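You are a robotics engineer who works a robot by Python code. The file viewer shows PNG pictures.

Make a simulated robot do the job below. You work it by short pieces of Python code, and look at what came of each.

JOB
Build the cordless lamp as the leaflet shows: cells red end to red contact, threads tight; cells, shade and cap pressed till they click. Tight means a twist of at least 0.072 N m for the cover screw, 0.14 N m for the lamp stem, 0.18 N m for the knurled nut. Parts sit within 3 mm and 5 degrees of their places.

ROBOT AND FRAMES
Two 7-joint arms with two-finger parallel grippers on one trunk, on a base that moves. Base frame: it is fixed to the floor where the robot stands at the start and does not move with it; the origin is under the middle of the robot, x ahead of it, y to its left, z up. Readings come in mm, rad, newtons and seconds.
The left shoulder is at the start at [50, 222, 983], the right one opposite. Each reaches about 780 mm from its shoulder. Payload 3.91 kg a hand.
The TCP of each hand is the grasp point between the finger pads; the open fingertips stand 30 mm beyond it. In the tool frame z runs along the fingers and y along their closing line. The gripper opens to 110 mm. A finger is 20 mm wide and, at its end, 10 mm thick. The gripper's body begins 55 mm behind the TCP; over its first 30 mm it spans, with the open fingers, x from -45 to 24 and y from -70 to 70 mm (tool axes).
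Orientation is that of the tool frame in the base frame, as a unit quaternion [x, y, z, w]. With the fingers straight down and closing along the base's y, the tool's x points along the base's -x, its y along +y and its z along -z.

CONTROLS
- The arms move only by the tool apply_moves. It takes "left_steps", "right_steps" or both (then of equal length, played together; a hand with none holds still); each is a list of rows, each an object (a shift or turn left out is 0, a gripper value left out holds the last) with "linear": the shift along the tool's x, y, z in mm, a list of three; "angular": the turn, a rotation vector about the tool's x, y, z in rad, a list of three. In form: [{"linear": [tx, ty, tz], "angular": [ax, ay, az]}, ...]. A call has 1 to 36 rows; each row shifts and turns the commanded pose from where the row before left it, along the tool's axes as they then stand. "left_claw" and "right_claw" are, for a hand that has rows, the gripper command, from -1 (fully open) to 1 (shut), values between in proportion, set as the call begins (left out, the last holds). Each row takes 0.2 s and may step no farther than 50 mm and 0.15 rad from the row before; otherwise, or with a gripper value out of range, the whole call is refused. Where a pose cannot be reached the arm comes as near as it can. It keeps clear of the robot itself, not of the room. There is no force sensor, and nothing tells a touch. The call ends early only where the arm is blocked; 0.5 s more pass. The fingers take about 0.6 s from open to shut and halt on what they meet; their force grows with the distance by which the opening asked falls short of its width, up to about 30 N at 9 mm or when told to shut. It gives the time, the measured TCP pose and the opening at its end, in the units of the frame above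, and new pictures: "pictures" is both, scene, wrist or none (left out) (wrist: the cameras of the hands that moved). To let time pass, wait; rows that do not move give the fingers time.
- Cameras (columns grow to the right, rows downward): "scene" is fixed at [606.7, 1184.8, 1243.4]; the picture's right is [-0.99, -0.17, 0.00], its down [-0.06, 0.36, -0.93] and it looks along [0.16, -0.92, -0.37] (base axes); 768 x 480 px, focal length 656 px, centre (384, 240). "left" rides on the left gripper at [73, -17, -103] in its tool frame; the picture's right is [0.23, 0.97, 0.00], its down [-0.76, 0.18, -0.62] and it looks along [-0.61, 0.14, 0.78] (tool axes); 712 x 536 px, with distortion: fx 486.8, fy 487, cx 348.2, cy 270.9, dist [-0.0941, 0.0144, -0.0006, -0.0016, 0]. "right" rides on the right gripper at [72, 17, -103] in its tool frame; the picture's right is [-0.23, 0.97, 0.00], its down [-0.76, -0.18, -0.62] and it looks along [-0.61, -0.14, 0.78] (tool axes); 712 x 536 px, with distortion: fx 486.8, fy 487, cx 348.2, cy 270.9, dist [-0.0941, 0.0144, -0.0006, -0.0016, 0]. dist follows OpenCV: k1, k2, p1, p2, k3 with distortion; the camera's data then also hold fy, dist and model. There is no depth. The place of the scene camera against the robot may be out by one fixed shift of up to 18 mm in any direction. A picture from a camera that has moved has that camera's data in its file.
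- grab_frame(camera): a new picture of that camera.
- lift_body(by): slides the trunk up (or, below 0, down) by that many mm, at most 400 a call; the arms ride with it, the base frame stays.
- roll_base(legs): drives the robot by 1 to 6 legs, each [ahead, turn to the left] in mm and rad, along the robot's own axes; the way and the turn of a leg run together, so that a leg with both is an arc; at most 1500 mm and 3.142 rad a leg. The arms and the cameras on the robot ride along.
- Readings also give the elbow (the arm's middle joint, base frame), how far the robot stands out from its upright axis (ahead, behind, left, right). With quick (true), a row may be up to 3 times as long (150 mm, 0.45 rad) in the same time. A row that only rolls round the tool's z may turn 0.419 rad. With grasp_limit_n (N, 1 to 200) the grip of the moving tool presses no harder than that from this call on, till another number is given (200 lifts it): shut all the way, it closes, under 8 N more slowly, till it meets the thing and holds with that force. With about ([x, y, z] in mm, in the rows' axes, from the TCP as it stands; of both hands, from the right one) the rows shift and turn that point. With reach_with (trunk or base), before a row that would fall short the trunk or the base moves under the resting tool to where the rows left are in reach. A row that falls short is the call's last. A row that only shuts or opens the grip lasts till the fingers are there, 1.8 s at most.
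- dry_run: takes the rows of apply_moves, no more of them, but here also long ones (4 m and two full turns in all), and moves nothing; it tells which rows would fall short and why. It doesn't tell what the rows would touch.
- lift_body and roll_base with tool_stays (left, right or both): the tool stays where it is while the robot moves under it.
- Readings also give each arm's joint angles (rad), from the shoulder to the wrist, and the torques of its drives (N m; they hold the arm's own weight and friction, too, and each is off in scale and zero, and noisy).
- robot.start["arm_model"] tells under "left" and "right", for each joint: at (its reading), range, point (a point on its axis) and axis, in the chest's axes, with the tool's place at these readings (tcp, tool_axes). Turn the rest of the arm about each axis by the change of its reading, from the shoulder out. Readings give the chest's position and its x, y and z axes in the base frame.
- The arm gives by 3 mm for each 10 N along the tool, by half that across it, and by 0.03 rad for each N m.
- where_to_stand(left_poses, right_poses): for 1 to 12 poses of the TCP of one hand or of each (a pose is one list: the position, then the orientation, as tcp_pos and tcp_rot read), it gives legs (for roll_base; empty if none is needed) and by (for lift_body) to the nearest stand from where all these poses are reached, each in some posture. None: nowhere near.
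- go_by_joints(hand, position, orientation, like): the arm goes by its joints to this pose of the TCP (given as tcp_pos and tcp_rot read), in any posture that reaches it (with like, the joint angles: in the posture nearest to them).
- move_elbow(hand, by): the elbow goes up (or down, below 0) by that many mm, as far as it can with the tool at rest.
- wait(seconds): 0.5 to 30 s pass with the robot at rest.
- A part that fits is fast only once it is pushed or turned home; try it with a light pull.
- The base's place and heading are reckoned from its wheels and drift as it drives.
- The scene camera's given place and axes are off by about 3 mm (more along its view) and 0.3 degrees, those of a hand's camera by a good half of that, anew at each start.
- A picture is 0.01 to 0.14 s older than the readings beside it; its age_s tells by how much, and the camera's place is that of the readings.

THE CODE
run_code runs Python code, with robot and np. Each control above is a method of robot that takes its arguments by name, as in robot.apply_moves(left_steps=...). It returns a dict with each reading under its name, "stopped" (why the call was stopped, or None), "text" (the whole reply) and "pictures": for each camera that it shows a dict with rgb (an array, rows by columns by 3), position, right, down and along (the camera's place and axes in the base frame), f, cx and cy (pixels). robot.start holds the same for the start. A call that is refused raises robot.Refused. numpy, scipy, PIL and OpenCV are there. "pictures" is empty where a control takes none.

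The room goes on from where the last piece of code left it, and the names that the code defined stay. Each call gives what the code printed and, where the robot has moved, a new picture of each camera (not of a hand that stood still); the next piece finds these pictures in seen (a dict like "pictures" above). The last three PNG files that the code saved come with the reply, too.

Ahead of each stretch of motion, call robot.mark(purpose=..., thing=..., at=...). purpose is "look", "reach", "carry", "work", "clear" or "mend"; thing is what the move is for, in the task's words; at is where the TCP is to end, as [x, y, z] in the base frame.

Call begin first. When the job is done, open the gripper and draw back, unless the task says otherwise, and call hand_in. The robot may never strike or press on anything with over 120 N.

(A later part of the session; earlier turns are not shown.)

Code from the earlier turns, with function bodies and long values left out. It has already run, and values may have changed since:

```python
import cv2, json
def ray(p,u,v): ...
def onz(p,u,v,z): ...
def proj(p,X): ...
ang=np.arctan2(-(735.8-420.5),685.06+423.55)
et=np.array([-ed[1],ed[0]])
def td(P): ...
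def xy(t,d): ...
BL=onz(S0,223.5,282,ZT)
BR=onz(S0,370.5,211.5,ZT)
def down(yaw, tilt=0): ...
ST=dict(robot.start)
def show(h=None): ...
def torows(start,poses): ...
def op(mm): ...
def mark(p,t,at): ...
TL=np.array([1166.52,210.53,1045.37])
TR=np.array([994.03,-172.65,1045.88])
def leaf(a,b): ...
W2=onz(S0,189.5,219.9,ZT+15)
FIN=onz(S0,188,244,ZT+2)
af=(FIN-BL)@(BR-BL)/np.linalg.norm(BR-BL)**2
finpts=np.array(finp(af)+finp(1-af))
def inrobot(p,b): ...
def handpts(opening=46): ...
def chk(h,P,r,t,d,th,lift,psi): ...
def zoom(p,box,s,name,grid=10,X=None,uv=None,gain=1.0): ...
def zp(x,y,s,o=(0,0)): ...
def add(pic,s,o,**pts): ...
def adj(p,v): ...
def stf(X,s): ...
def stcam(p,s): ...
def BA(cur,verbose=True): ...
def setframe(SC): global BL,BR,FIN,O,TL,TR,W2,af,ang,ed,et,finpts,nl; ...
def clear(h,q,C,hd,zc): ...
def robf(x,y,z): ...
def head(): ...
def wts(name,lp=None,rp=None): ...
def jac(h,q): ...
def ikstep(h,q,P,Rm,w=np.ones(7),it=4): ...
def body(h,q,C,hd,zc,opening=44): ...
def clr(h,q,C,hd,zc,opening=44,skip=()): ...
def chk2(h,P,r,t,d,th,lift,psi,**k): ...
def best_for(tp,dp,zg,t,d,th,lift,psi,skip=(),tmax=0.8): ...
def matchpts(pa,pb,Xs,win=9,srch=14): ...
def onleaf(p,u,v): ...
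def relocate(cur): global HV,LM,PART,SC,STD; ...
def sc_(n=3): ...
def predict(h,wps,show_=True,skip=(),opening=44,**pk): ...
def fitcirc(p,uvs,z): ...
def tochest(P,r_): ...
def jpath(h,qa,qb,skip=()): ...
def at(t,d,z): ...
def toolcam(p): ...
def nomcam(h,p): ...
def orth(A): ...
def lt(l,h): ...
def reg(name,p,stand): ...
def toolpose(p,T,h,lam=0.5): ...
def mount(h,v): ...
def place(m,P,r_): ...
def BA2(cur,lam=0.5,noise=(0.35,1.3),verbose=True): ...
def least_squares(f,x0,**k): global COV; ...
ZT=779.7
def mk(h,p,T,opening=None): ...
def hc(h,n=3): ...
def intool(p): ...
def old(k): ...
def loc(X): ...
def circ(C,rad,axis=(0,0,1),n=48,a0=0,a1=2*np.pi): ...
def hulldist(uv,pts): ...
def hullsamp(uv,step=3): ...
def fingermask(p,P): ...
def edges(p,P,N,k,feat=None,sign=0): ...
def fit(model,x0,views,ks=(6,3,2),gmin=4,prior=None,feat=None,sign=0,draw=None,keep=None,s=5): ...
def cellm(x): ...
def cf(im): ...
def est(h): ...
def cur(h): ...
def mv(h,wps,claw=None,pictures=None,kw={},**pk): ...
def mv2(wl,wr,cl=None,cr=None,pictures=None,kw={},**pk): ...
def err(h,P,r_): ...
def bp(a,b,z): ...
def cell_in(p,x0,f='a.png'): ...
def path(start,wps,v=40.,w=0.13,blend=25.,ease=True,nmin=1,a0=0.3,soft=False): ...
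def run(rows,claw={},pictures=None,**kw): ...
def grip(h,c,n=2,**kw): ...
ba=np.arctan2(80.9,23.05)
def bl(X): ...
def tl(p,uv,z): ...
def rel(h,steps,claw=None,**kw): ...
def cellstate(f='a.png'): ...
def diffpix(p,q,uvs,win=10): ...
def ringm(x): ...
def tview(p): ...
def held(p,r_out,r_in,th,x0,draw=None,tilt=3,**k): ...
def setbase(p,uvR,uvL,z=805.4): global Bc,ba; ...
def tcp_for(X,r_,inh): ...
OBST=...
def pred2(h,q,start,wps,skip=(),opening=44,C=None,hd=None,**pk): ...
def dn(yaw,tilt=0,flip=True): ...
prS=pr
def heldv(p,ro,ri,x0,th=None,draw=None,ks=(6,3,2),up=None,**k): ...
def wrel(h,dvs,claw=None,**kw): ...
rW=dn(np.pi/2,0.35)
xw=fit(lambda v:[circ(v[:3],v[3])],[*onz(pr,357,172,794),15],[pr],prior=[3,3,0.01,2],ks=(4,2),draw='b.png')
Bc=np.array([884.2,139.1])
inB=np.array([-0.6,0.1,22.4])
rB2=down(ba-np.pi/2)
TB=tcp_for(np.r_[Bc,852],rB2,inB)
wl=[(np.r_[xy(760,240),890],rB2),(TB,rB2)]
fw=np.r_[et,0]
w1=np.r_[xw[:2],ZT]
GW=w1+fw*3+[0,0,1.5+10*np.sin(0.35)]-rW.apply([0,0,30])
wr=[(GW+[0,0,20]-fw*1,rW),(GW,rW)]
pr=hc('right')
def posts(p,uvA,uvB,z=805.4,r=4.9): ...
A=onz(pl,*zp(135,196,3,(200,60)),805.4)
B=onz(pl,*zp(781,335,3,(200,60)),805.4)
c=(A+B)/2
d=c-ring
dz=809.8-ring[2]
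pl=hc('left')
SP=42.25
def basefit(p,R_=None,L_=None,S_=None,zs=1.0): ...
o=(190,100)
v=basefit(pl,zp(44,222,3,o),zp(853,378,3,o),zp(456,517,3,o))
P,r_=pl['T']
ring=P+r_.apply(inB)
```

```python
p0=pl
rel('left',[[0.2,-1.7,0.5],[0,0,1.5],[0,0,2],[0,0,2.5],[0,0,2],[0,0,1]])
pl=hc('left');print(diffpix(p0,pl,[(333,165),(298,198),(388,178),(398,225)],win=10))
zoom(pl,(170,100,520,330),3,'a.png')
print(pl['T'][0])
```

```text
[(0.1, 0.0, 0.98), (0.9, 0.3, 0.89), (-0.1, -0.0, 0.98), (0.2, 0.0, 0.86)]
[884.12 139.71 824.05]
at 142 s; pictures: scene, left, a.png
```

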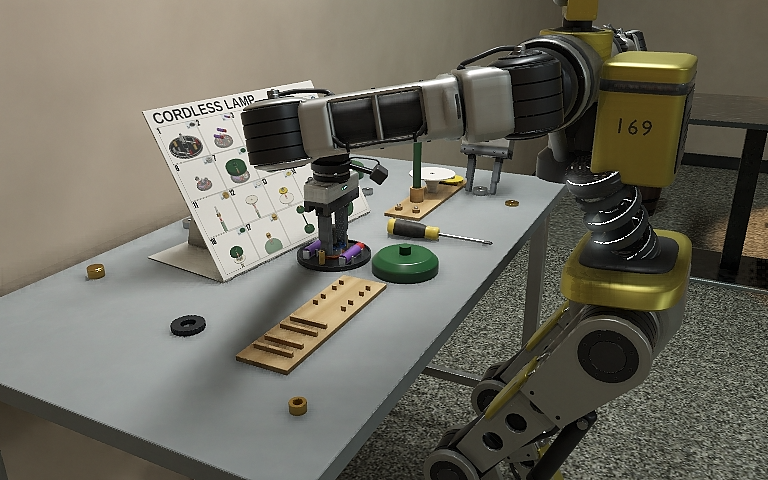

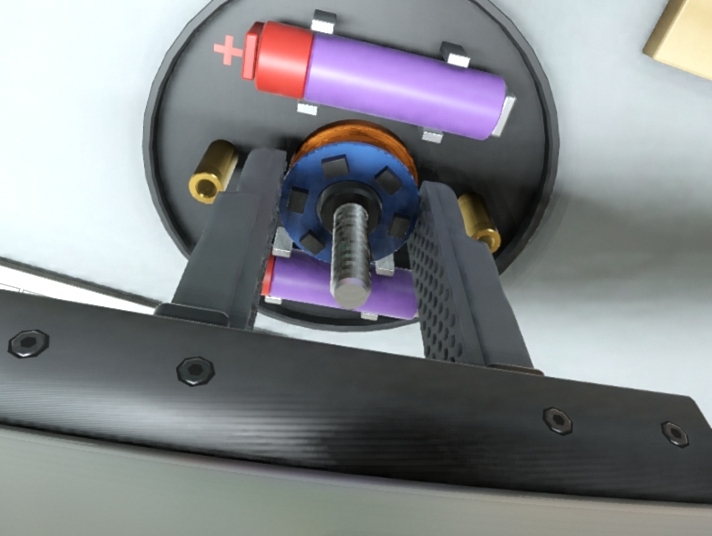

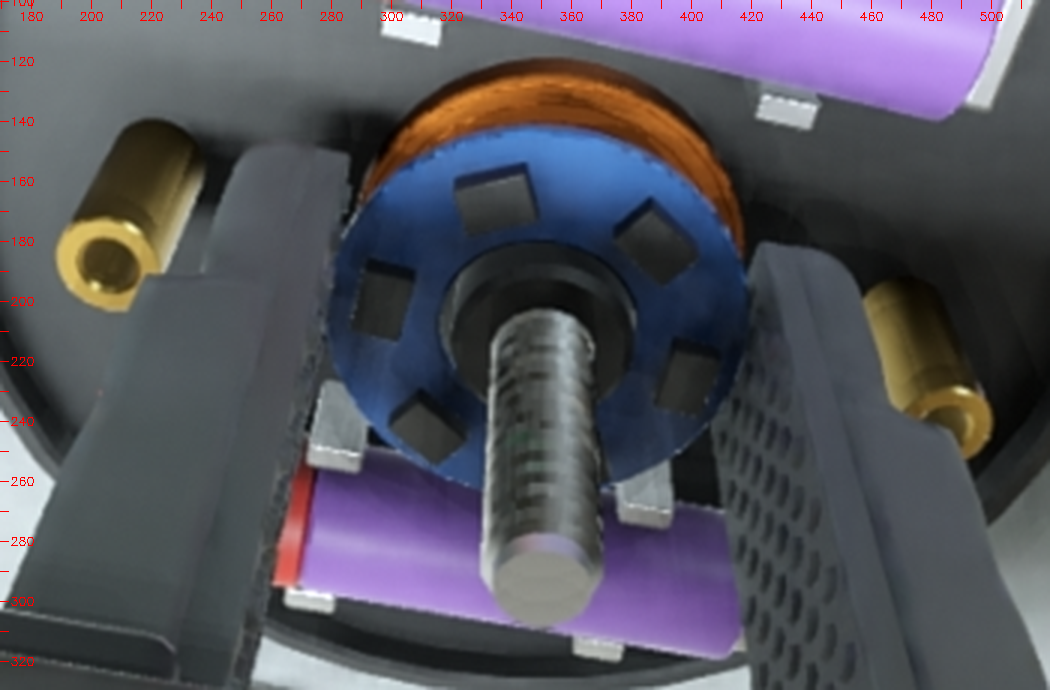

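```python
p0=pl
mark('clear','blue ring',np.r_[xy(880,170),930])
run({'left':[{}]*3,'right':[{}]*3},{'left':op(48),'right':1})
print(ST['left_opening'],ST['right_opening'])
pl=hc('left');print(diffpix(p0,pl,[(333,165),(298,198),(388,178),(398,225)],win=10))
zoom(pl,(170,100,520,330),3,'a.png')
pr0=hc('right');x,inW=heldv(pr0,16.2,0,[*xw[:2],794],draw='b.png')
```

```text
47.8 32.0
[(2.1, -5.9, 0.98), (1.9, -6.4, 0.76), (0.4, -5.5, 0.94), (0.3, -6.1, 0.7)]
fit [ 636.92 -275.77  794.18] n 124 median 0.13
in tool [ 1.5   0.07 19.29]
at 143 s; pictures: scene, right, left, a.png, b.png
```

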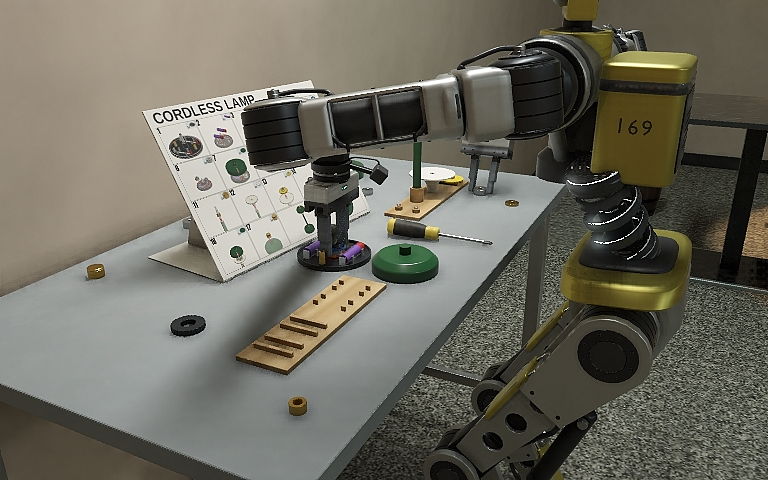

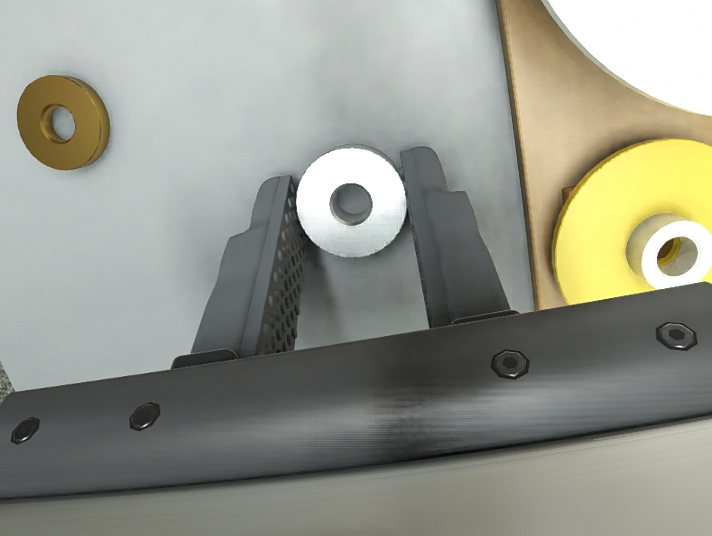

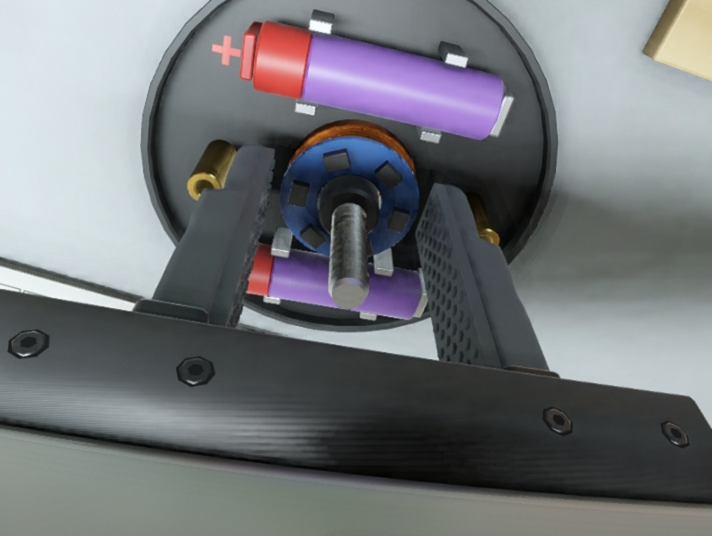

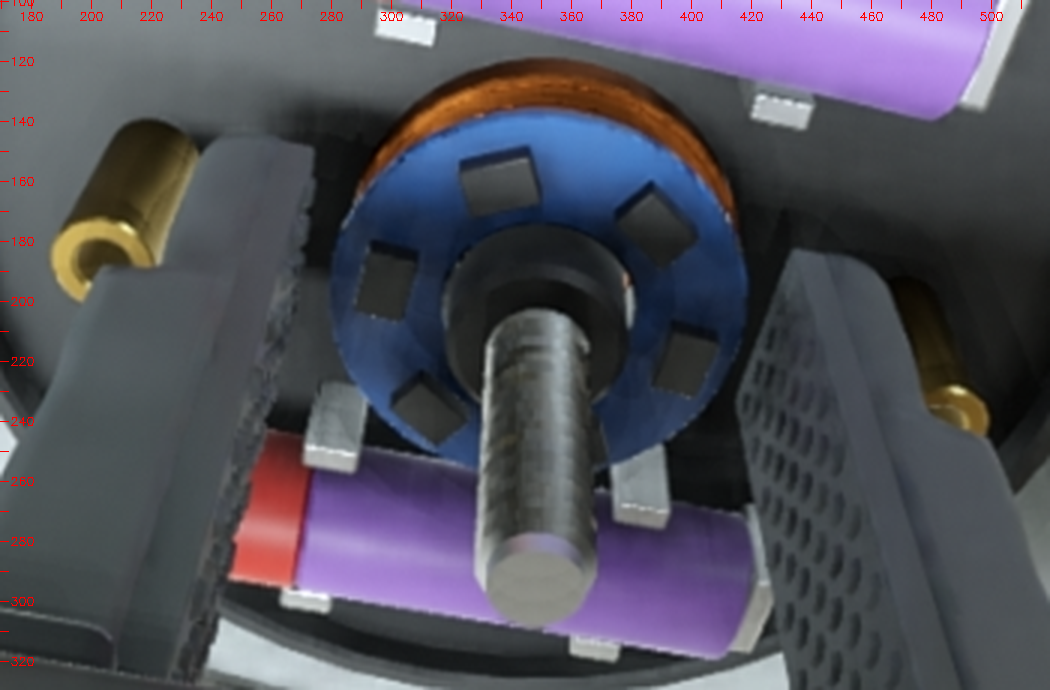

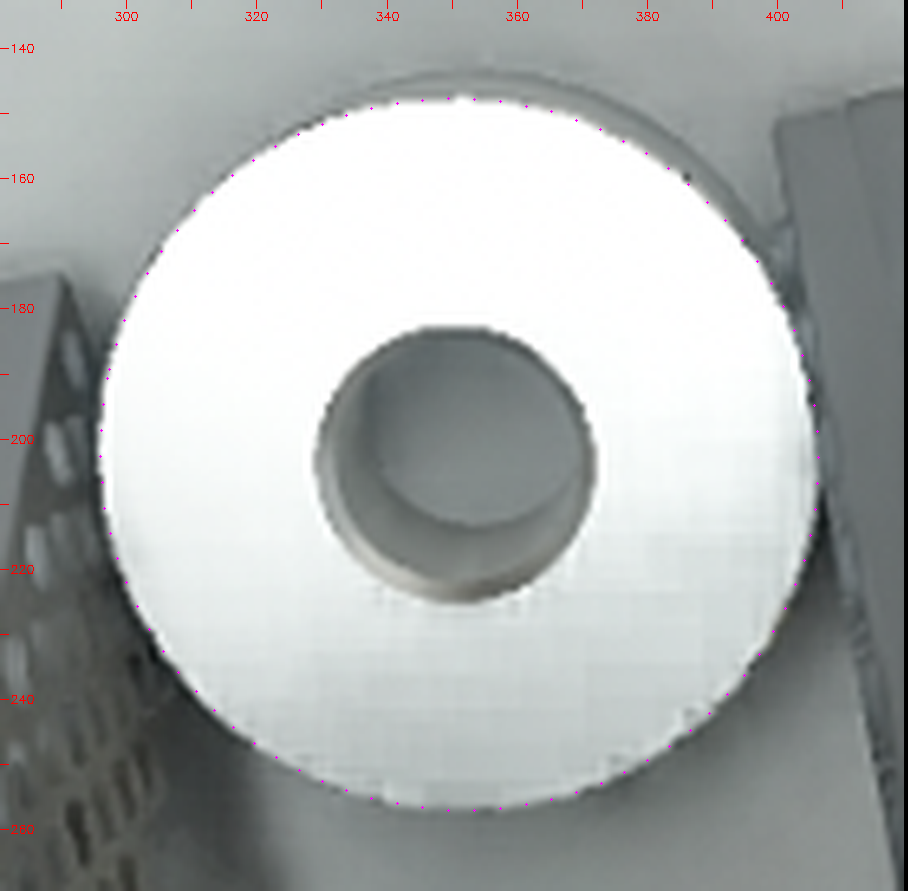

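```python
def both(wl,wr,cl=None,cr=None,lk={},rk={},lpad=0,rpad=0,**kw):
    sl,sr=cur('left'),cur('right')
    Rl=[{}]*lpad+(torows(sl,path(sl,wl,**lk)) if wl else []);Rr=[{}]*rpad+(torows(sr,path(sr,wr,**rk)) if wr else [])
    n=max(len(Rl),len(Rr));print('rows',len(Rl),len(Rr))
    return run({'left':Rl+[{}]*(n-len(Rl)),'right':Rr+[{}]*(n-len(Rr))},{'left':cl,'right':cr},**kw)
r3=dn(ba-ang,0.35);T3=tcp_for(bp(42.25,0,825.5),r3,inW)
Pl,rl=cur('left');Pr=cur('right')[0]
wl=[(Pl+[0,0,75],rl),(np.r_[xy(885,175),930],rl)]
wr=[(Pr+[0,0,55],rW),(np.r_[xy(260,155),890],rW),(np.r_[xy(480,165),900],rW),(np.r_[xy(660,235),905],r3),(T3+[0,0,45],r3),(T3,r3)]
predict('left',wl,skip=('base',));predict('right',wr,opening=32)
mark('carry','grey weight',T3)
both(wl,wr,rk=dict(soft=True,blend=18))
err('right',T3,r3);show()
p=hc('right');x,t=heldv(p,16.2,0,p['T'][0]+p['T'][1].apply(inW))
zoom(p,(270,120,440,290),5,'a.png',X=circ(bp(42.25,0,805.4),3))
```

```text
q end [ 1.61  1.45 -1.56  2.31  1.61 -1.61  0.9 ] min [ 1.44  0.58 -1.67  1.85  1.42 -1.61  0.9 ] max [ 1.61  1.45 -1.56  2.31  1.61 -1.43  1.33] err 0.0 swivel 1.59 {'leaf': 74, 'wall': 353, 'stem': 270, 'white': 317, 'shade': 69, 'cover': 395, 'nut': 317}
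q end [ 1.61 -0.01 -1.9   1.44 -1.41  0.91 -0.22] min [ 1.61 -0.01 -2.19  1.44 -1.52  0.91 -1.36] max [ 1.94  1.72 -1.84  2.38 -1.37  1.33 -0.05] err 0.0 swivel 1.3 {'leaf': 67, 'wall': 339, 'stem': 32, 'white': 34, 'shade': 48, 'cover': 250, 'nut': 202, 'base': 24}
rows 11 22
right at [893.52 173.77 844.46] off [-0.14  1.78  1.36] rot off mrad [-1.15  0.8  -1.82] open 32.0 q7 -0.204
left [858.8 369.  929.9] td [884.55 174.95] z-axis [-0.002, -0.002, -1.0] open 47.8 q [1.581, 1.447, -1.518, 2.311, 1.618, -1.614, 0.897] elbow [730.4, 628.1, 1104.6]
right [893.4 173.7 844.5] td [708.83 266.94] z-axis [0.095, 0.33, -0.939] open 32.0 q [1.564, 0.007, -1.834, 1.442, -1.471, 0.967, -0.204] elbow [734.2, -130.9, 1097.6]
base [464.5, 173.4, -0.32] chest [469.3, 172.5, 1104.6] t 148.1
fit [895.9  181.45 827.92] n 124 median 0.21
in tool [ 1.9   0.14 18.29]
at 148 s; pictures: scene, right, left, a.png
```

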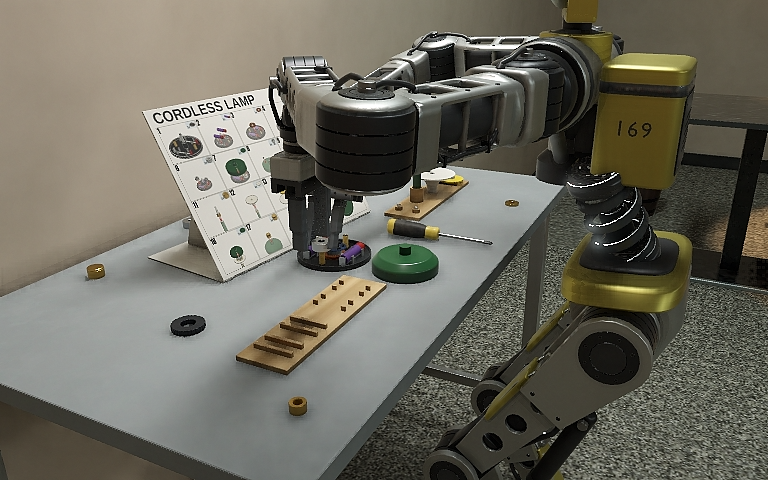

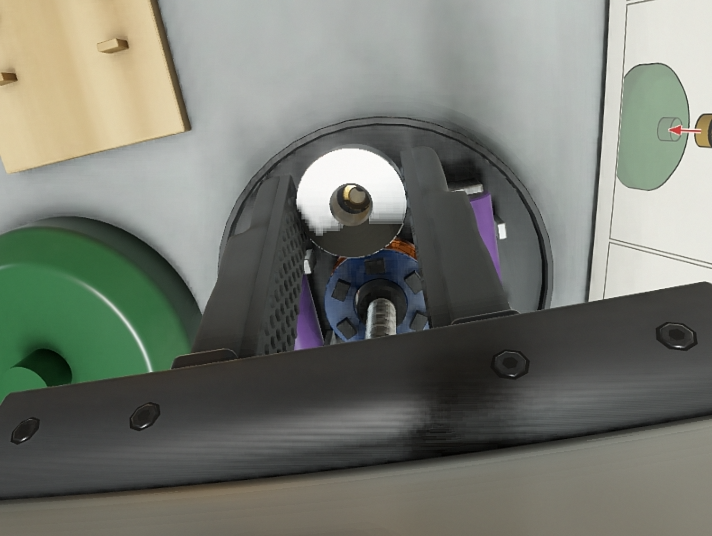

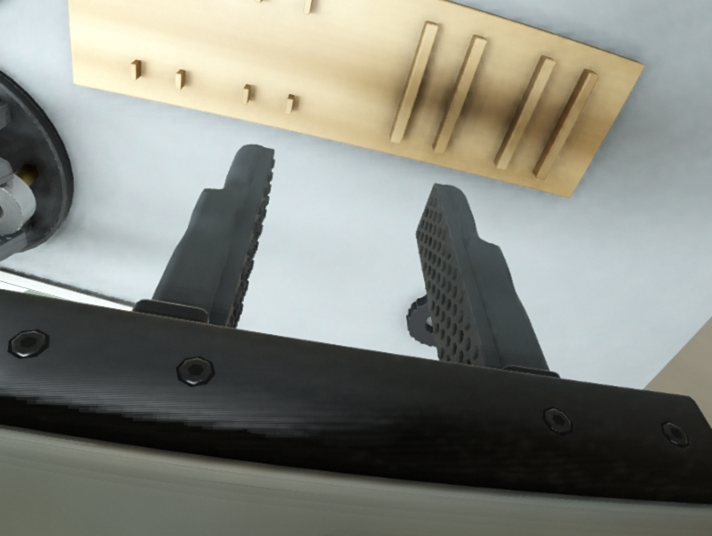

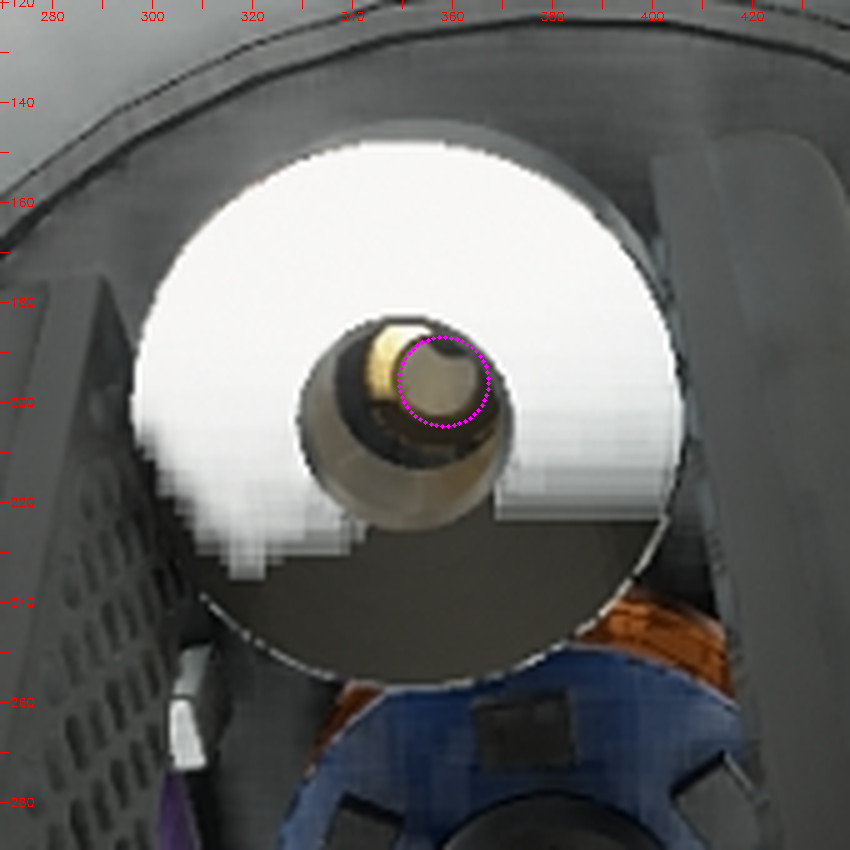

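```python
so=onz(p,357.2,195.2,805.4);P,r_=p['T'];wt=P+r_.apply(inW);d=so-wt;print(so,wt,d,diffpix(pr0,p,[(352,148),(298,200),(351,185)],win=7))
p0=p
wrel('right',[[d[0],d[1],-1.5],[0,0,-3.5],[0,0,-2.5],[0,0,-2.5],[0,0,-4],[0,0,-6],[0,0,-5],[0,0,-3]])
p=hc('right');print(p['T'][0]+p['T'][1].apply(inW),diffpix(p0,p,[(352,148),(298,200)],win=7))
zoom(p,(270,120,440,290),5,'a.png')
```

```text
[895.75 180.03 805.4 ] [895.82 181.44 826.85] [ -0.06  -1.41 -21.45] [(-2.9, -0.2, 0.97), (0.2, -1.5, 0.98), (7.9, 2.9, 0.74)]
[895.19 178.13 798.18] [(0.1, -0.0, 0.98), (-0.0, 0.0, 1.0)]
at 150 s; pictures: scene, right, a.png
```

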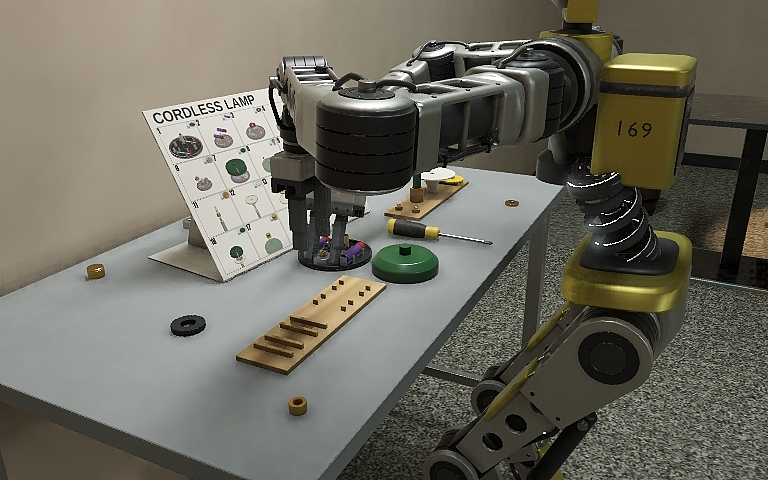

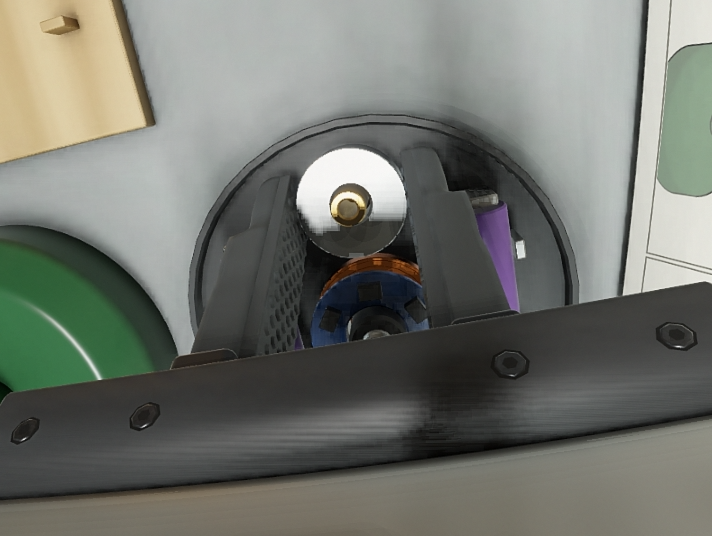

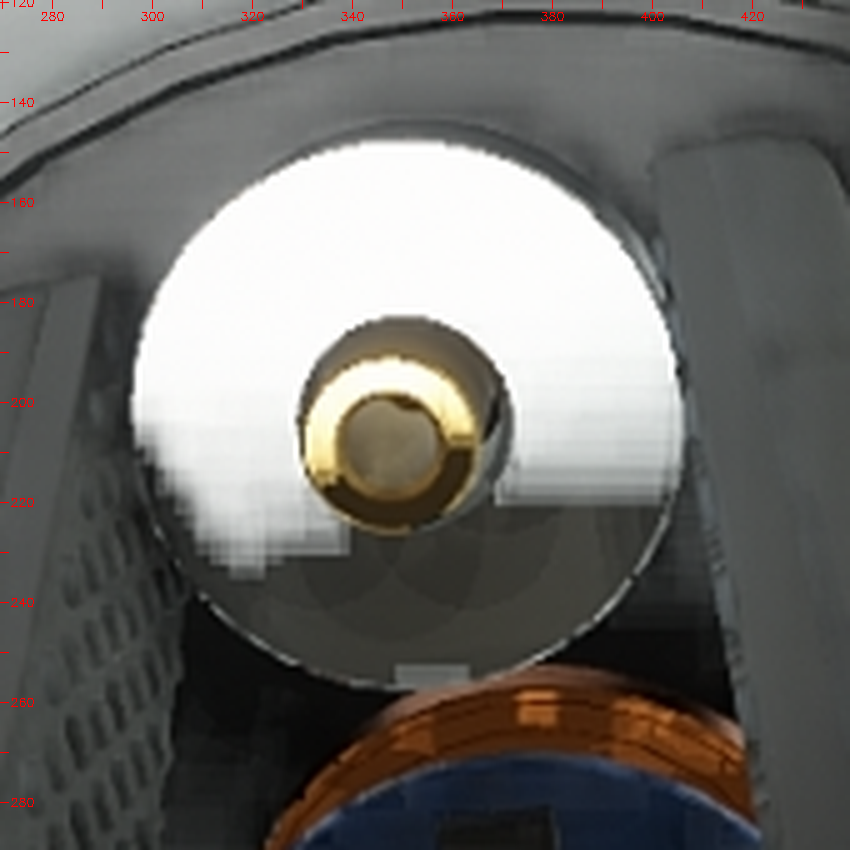

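```python
mark('clear','grey weight',cur('right')[0]+[0,0,80])
p0=p;grip('right',op(37),n=2)
p=hc('right');print(diffpix(p0,p,[(352,148),(298,200),(348,208)],win=7))
T=lambda X:np.r_[td(X),X[2]].round(1).tolist()
print('W2',T(W2),'FIN',T(FIN),'BL',T(BL),'BR',T(BR),'TL',T(TL),'TR',T(TR),af)
print(ST['stands out'],ST['trunk travel left (down, up)'],td(ST['robot x, y, heading']),np.degrees(ST['robot x, y, heading'][2]-ang))
S=sc_();zoom(S,(130,170,290,300),6,'a.png',X=np.vstack([circ(W2,16.7),finpts[::3]]),gain=1.3)
```

```text
opening 36.8
[(1.5, 3.1, 0.99), (1.1, 7.5, 0.98), (1.0, 2.9, 0.96)]
W2 [671.9, 603.9, 794.7] FIN [750.2, 538.3, 782.7] BL [847.6, 375.2, 781.7] BR [430.2, 324.8, 781.7] TL [829.6, 524.2, 1042.8] TR [412.4, 472.6, 1044.2] 0.18363099580974113
[462.0, 293.0, 578.0, 293.0] [-346.0, 136.0] [ 578.96 -141.83] -0.7500258713626524
at 151 s; pictures: scene, right, a.png
```

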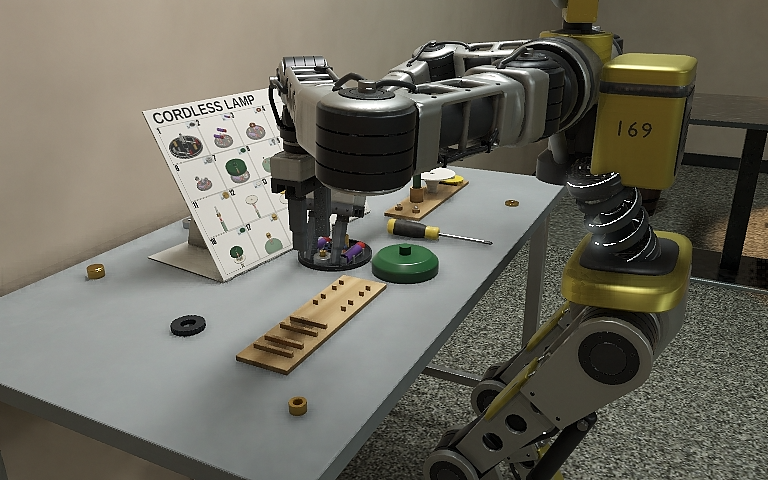

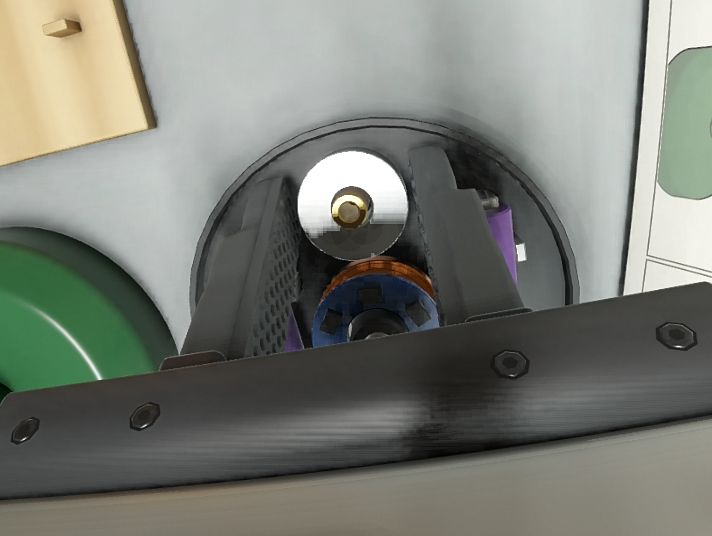

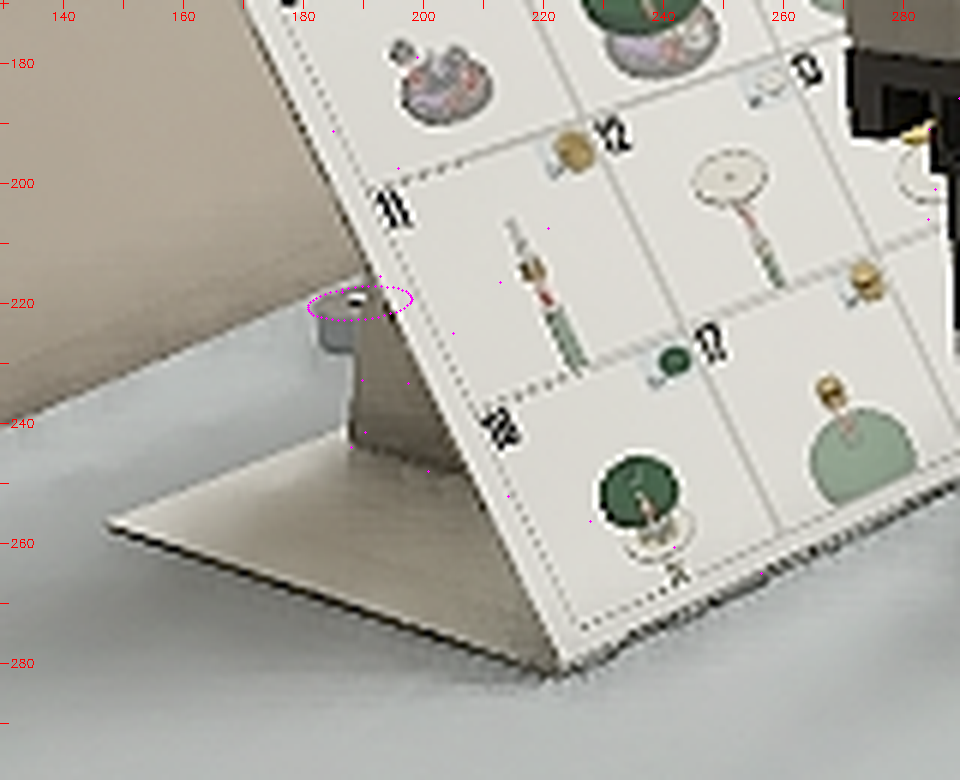

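```python
finall=np.array([FIN+(leaf(af,b)-FIN)*s for s in np.linspace(0,1,40) for b in (0,0.3,0.6,1)])
OBST.update(cap=(919.5,583.3,13,796),ring=(988.4,321.2,24,787),sleeve=(1079.4,74.5,11,792))
_clr=clr
def clr(h,q,C,hd,zc,opening=44,skip=()):
    out=_clr(h,q,C,hd,zc,opening,skip);X,rad=body(h,q,C,hd,zc,opening)
    out['fin']=int((np.linalg.norm(X[:,None]-finall[None],axis=2).min(1)-rad).min());return out
rows=[]
for tE in (1490,):
 for dE in (230,280,330):
  for th in (-0.2,0,0.2):
   for zc in (1000,1100):
    for yaw in (-1.57,-1.47,-1.37):
     for tilt in (0.5,0.7,0.9):
      r_=dn(yaw,tilt);G=np.r_[W2[:2],ZT+1+10*np.sin(tilt)]-r_.apply([0,0,27])
      for psi in (0,0.6,1.2,1.8):
        qs,c=chk2('right',G,r_,tE,dE,th,zc-982,psi,opening=50)
        if not qs:continue
        rows.append((min(c['leaf'],c['wall'],c['fin']),dE,th,zc,yaw,tilt,psi,c['leaf'],c['wall'],c['fin'],qs[0].round(2).tolist()))
rows.sort(key=lambda r:-r[0])
for tilt in (0.5,0.7,0.9):
    print(tilt)
    for r in [r for r in rows if r[5]==tilt][:8]:print('  ',r)
```

```text
0.5
   (7, 230, 0.2, 1000, -1.47, 0.5, 0, 10, 7, 8, [2.25, 1.2, 2.5, 0.55, -0.26, 0.8, 0.53])
   (7, 280, 0.2, 1000, -1.47, 0.5, 0, 11, 7, 9, [2.64, 1.16, 2.12, 0.82, -0.25, 0.64, 0.47])
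   (7, 330, 0, 1000, -1.47, 0.5, 0, 8, 7, 9, [2.43, 0.99, 2.38, 0.97, -0.27, 0.57, 0.5])
   (7, 330, 0.2, 1000, -1.47, 0.5, 0, 14, 7, 9, [2.88, 1.12, 1.86, 0.98, -0.21, 0.55, 0.37])
   (7, 330, 0.2, 1100, -1.47, 0.5, 0, 9, 7, 8, [2.58, 1.34, 2.14, 0.86, -0.26, 0.43, 0.43])
   (6, 280, 0, 1000, -1.47, 0.5, 0, 6, 7, 9, [-0.94, 2.15, -0.54, 0.76, 2.85, -0.7, -2.57])
   (6, 280, 0.2, 1100, -1.47, 0.5, 0, 6, 7, 9, [-1.09, 1.81, -0.47, 0.67, 2.86, -0.55, -2.62])
   (6, 330, 0.2, 1000, -1.37, 0.5, 0, 6, 9, 10, [2.93, 1.11, 1.81, 1.0, -0.1, 0.52, 0.18])
0.7
   (6, 230, -0.2, 1000, -1.47, 0.7, 1.2, 10, 8, 6, [1.59, 0.94, -1.97, 0.52, 1.3, -0.97, -2.08])
   (6, 230, -0.2, 1000, -1.47, 0.7, 1.8, 13, 8, 6, [1.34, 0.94, -1.18, 0.52, 0.77, -1.1, -2.17])
   (6, 230, 0, 1000, -1.47, 0.7, 0, 23, 8, 6, [-1.05, 2.24, -0.43, 0.81, 2.49, -0.53, -2.17])
   (6, 230, 0, 1000, -1.47, 0.7, 0.6, 9, 8, 6, [-0.97, 2.01, 0.06, 0.81, 1.77, -0.73, -1.96])
   (6, 230, 0, 1000, -1.47, 0.7, 1.8, 6, 8, 6, [0.87, 1.31, -0.71, 0.81, 0.75, -1.17, -2.13])
   (6, 230, 0, 1100, -1.47, 0.7, 0.6, 10, 8, 6, [1.54, 1.14, -2.54, 0.6, 1.7, -0.63, -1.92])
   (6, 230, 0, 1100, -1.47, 0.7, 1.2, 7, 8, 6, [1.14, 1.22, -1.59, 0.6, 1.16, -0.81, -1.96])
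   (6, 230, 0, 1100, -1.47, 0.7, 1.8, 10, 8, 6, [0.72, 1.14, -0.63, 0.6, 0.67, -0.95, -2.1])
0.9
   (6, 230, -0.2, 1000, -1.37, 0.9, 1.2, 11, 16, 6, [1.63, 1.11, -2.02, 0.89, 0.92, -0.88, -1.76])
   (6, 230, -0.2, 1000, -1.37, 0.9, 1.8, 14, 16, 6, [1.07, 1.09, -0.97, 0.89, 0.51, -1.05, -2.0])
   (6, 230, -0.2, 1100, -1.37, 0.9, 0.6, 21, 16, 6, [1.49, 0.88, -2.51, 0.64, 1.24, -0.56, -1.53])
   (6, 230, -0.2, 1100, -1.37, 0.9, 1.2, 17, 16, 6, [1.23, 0.97, -1.73, 0.64, 0.8, -0.72, -1.69])
   (6, 230, -0.2, 1100, -1.37, 0.9, 1.8, 20, 16, 6, [0.92, 0.93, -0.91, 0.64, 0.39, -0.83, -1.91])
   (6, 230, 0, 1000, -1.37, 0.9, 1.2, 9, 16, 6, [2.05, 1.45, -2.44, 1.07, 0.86, -0.88, -1.71])
   (6, 230, 0, 1000, -1.37, 0.9, 1.8, 13, 16, 6, [0.26, 1.32, -0.14, 1.07, 0.51, -1.07, -2.0])
   (6, 230, 0, 1100, -1.37, 0.9, 1.2, 12, 16, 6, [0.89, 1.33, -1.38, 0.88, 0.7, -0.75, -1.6])
at 151 s; pictures: none, as the robot has not moved
```

```python
S=sc_(8);o=(175,205);zoom(S,(175,205,215,255),18,'a.png',gain=1.5)
nf=(BL-BR)/np.linalg.norm(BL-BR)
def onpl(p,uv,P0,n):
    o_,d_=ray(p,*uv);return o_+d_*((P0-o_)@n)/(d_@n)
g=cv2.cvtColor(S['rgb'],cv2.COLOR_RGB2GRAY).astype(float)
for v in range(222,245,2):
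    row=g[v,183:196];dg=np.abs(np.diff(row));i=dg.argmax();w=dg[max(i-1,0):i+2];u=183+0.5+(np.arange(max(i-1,0),i+2)[:len(w)]@w)/w.sum()
    print(v,round(u,2),T(onpl(S,(u,v),FIN,nf)))
zoom(prS,(0,0,300,400),2.5,'b.png',X=np.array([FIN+(1-2*af)*(BR-BL),BR,leaf(1-af,0)]),gain=1.2)
print(T(onz(prS,273,38,ZT+2)),T(onz(prS,68,376,ZT+2)))
```

```text
222 194.17 [753.1, 514.0, 831.1]
224 194.5 [753.1, 513.7, 827.3]
226 183.55 [749.4, 544.7, 817.1]
228 183.84 [749.4, 544.6, 813.2]
230 188.55 [750.9, 532.0, 811.8]
232 188.51 [750.8, 532.8, 807.7]
234 188.68 [750.8, 533.0, 803.7]
236 188.23 [750.6, 534.9, 799.4]
238 187.44 [750.2, 537.8, 794.8]
240 187.48 [750.2, 538.4, 790.7]
242 187.49 [750.1, 539.0, 786.5]
244 188.38 [750.3, 537.2, 782.9]
[410.5, 514.0, 781.7] [434.5, 324.8, 781.7]
at 151 s; pictures: a.png, b.png
```

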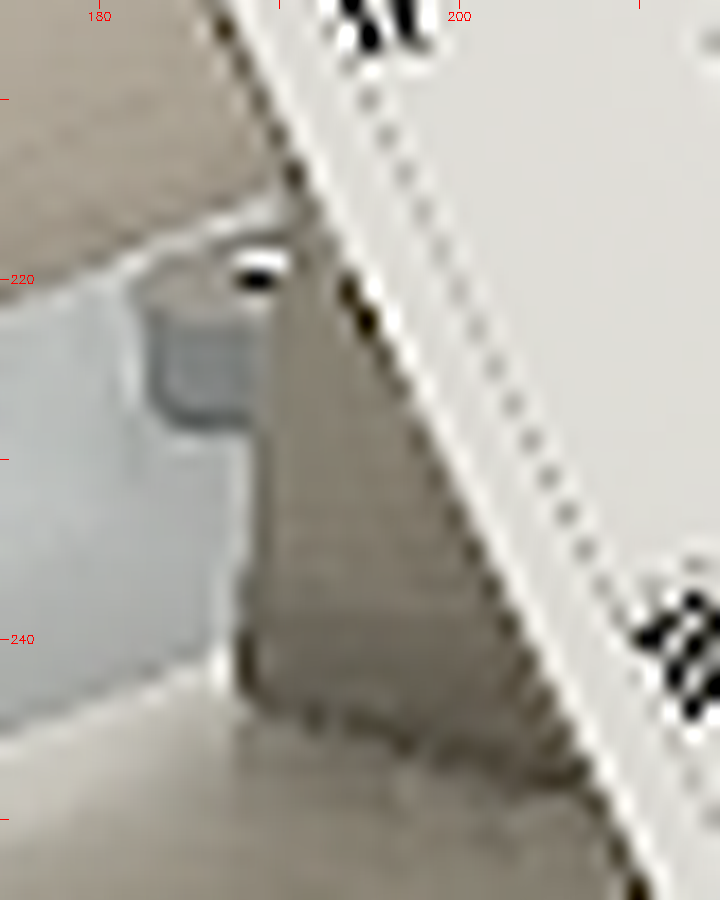

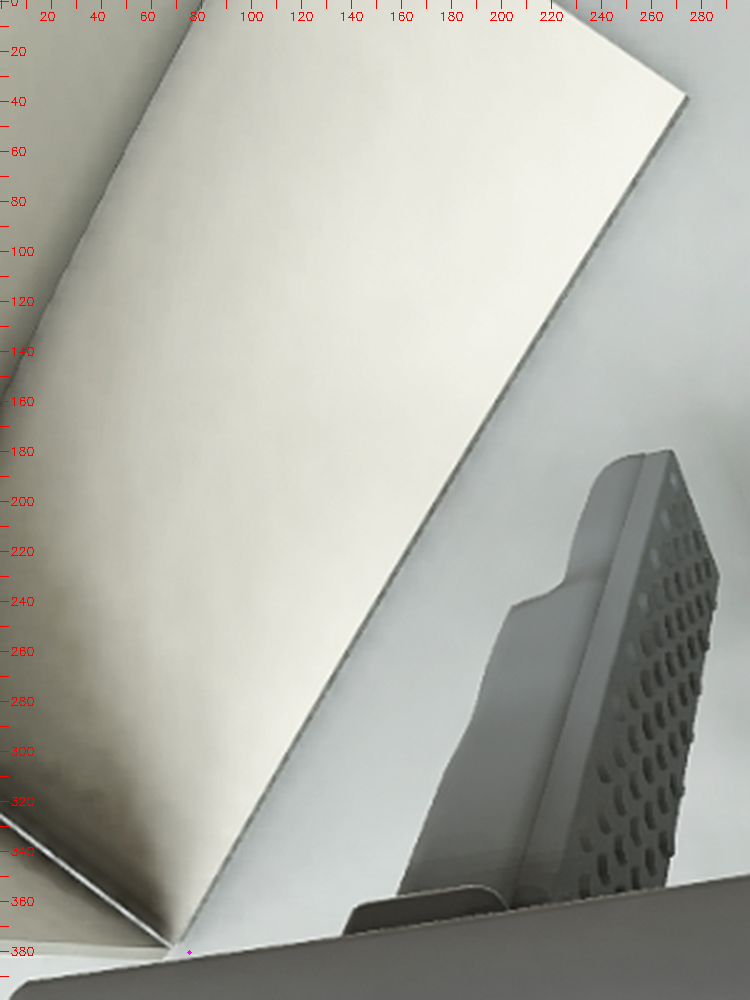

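```python
print(T(onpl(S,(191.4,216.5),FIN,nf)),T(leaf(af,0)),T(leaf(af,0.8)))
finall=np.array([FIN+(leaf(af,b)-FIN)*s for s in np.linspace(0,1,40) for b in (0,0.3,0.6,0.82)])
print(T(finall[4*10+3]))
rows=[]
for tE in (1490,):
 for dE in (230,280,330):
  for th in (-0.2,0,0.2):
   for zc in (1100,):
    for yaw in (-1.47,-1.37,-1.27):
     for tilt in (0.5,0.7,0.9):
      r_=dn(yaw,tilt);G=np.r_[W2[:2],ZT+1+10*np.sin(tilt)]-r_.apply([0,0,27])
      for psi in (-0.6,0,0.6,1.2,1.8,2.4):
        qs,c=chk2('right',G,r_,tE,dE,th,zc-982,psi,opening=50)
        if not qs:continue
        rows.append((min(c['leaf'],c['wall']*1.5,c['fin']),dE,th,zc,yaw,tilt,psi,c['leaf'],c['wall'],c['fin'],[q.round(2).tolist() for q in qs if q[0]>0][:1]))
rows.sort(key=lambda r:-r[0])
for tilt in (0.5,0.7,0.9):
    print(tilt)
    for r in [r for r in rows if r[5]==tilt][:10]:print('  ',r)
r_=dn(-1.4,0.7);G=np.r_[W2[:2],ZT+8]-r_.apply([0,0,27]);wts('w2',rp=[list(map(float,np.r_[G,r_.as_quat()]))])
```

```text
[752.4, 519.8, 840.5] [753.0, 514.7, 1043.0] [767.4, 395.5, 834.2]
[754.7, 500.9, 794.6]
0.5
   (10, 280, 0.2, 1100, -1.37, 0.5, -0.6, 14, 9, 10, [[1.74, 1.18, 2.4, 0.7, 0.72, 0.56, -0.06]])
   (10, 330, 0, 1100, -1.37, 0.5, -0.6, 15, 10, 10, [[1.78, 0.93, 2.38, 0.87, -2.32, -0.5, 2.96]])
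   (10, 330, 0.2, 1100, -1.37, 0.5, -0.6, 21, 10, 10, [[1.94, 1.2, 2.21, 0.88, -2.23, -0.5, 2.8]])
   (10, 330, 0.2, 1100, -1.27, 0.5, -0.6, 13, 13, 10, [[1.96, 1.22, 2.18, 0.88, -2.12, -0.52, 2.6]])
   (9, 280, 0.2, 1100, -1.47, 0.5, 2.4, 9, 7, 9, [])
   (9, 330, 0, 1100, -1.47, 0.5, -0.6, 23, 7, 9, [[1.77, 0.92, 2.4, 0.84, 0.69, 0.5, 0.05]])
   (9, 330, 0.2, 1100, -1.47, 0.5, -0.6, 29, 7, 9, [[1.91, 1.19, 2.23, 0.86, 0.78, 0.49, -0.12]])
   (9, 330, 0.2, 1100, -1.47, 0.5, 2.4, 14, 7, 9, [[2.81, 2.13, -2.05, 0.86, 0.47, -1.24, -2.6]])
   (8, 280, 0, 1100, -1.47, 0.5, -0.6, 15, 7, 8, [[1.61, 0.92, 2.53, 0.59, -2.64, -0.62, -2.83]])
   (8, 280, 0, 1100, -1.37, 0.5, -0.6, 8, 9, 10, [[1.64, 0.92, 2.5, 0.64, 0.61, 0.59, 0.11]])
0.7
   (11, 230, 0, 1100, -1.27, 0.7, -0.6, 12, 17, 11, [[1.62, 0.82, 2.53, 0.73, 0.69, 0.31, 0.01]])
   (11, 230, 0.2, 1100, -1.27, 0.7, -0.6, 16, 18, 11, [[1.71, 1.08, 2.44, 0.82, -2.15, -0.28, 2.8]])
   (11, 280, -0.2, 1100, -1.27, 0.7, -0.6, 13, 17, 11, [[1.65, 0.6, 2.52, 0.81, 0.79, 0.28, -0.09]])
   (11, 280, 0, 1100, -1.27, 0.7, -0.6, 17, 18, 11, [[1.75, 0.84, 2.43, 0.96, -1.9, -0.25, 2.53]])
   (11, 280, 0.2, 1100, -1.27, 0.7, -0.6, 21, 18, 11, [[1.86, 1.1, 2.3, 1.0, -1.66, -0.28, 2.23]])
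   (11, 330, -0.2, 1100, -1.27, 0.7, -0.6, 17, 18, 11, [[1.74, 0.63, 2.46, 1.02, -1.77, -0.24, 2.4]])
   (11, 330, 0, 1100, -1.27, 0.7, -0.6, 21, 18, 11, [[1.84, 0.87, 2.35, 1.11, -1.42, -0.28, 1.99]])
   (11, 330, 0.2, 1100, -1.27, 0.7, -0.6, 25, 18, 11, [[2.0, 1.15, 2.16, 1.12, -1.35, -0.33, 1.85]])
   (11, 330, 0.2, 1100, -1.27, 0.7, 2.4, 13, 17, 11, [[2.7, 2.31, -1.95, 1.12, 0.45, -1.06, -2.73]])
   (8, 280, 0.2, 1100, -1.27, 0.7, 2.4, 8, 17, 11, [[2.84, 2.22, -2.12, 1.0, 0.41, -1.04, -2.66]])
0.9
   (6, 230, -0.2, 1100, -1.37, 0.9, 0.6, 21, 16, 6, [[1.49, 0.88, -2.51, 0.64, 1.24, -0.56, -1.53]])
   (6, 230, -0.2, 1100, -1.37, 0.9, 1.2, 17, 16, 6, [[1.23, 0.97, -1.73, 0.64, 0.8, -0.72, -1.69]])
   (6, 230, -0.2, 1100, -1.37, 0.9, 1.8, 20, 16, 6, [[0.92, 0.93, -0.91, 0.64, 0.39, -0.83, -1.91]])
   (6, 230, -0.2, 1100, -1.37, 0.9, 2.4, 29, 16, 6, [[0.77, 0.77, -0.22, 0.64, -0.01, -0.87, -2.16]])
   (6, 230, 0, 1100, -1.37, 0.9, -0.6, 44, 16, 6, [[1.62, 0.74, 2.55, 0.88, 2.22, -0.06, -1.41]])
   (6, 230, 0, 1100, -1.37, 0.9, 1.2, 12, 16, 6, [[0.89, 1.33, -1.38, 0.88, 0.7, -0.75, -1.6]])
   (6, 230, 0, 1100, -1.37, 0.9, 1.8, 18, 16, 6, [[0.32, 1.16, -0.28, 0.88, 0.37, -0.88, -1.91]])
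   (6, 230, 0, 1100, -1.37, 0.9, 2.4, 31, 16, 6, [[0.32, 0.91, 0.27, 0.88, 0.02, -0.93, -2.23]])
   (6, 230, 0.2, 1100, -1.37, 0.9, -0.6, 48, 16, 6, [[1.69, 1.0, 2.48, 0.96, 0.04, -0.06, 0.71]])
   (6, 230, 0.2, 1100, -1.37, 0.9, 1.2, 15, 16, 6, [])
w2 legs: None by: None
at 151 s; pictures: scene
```

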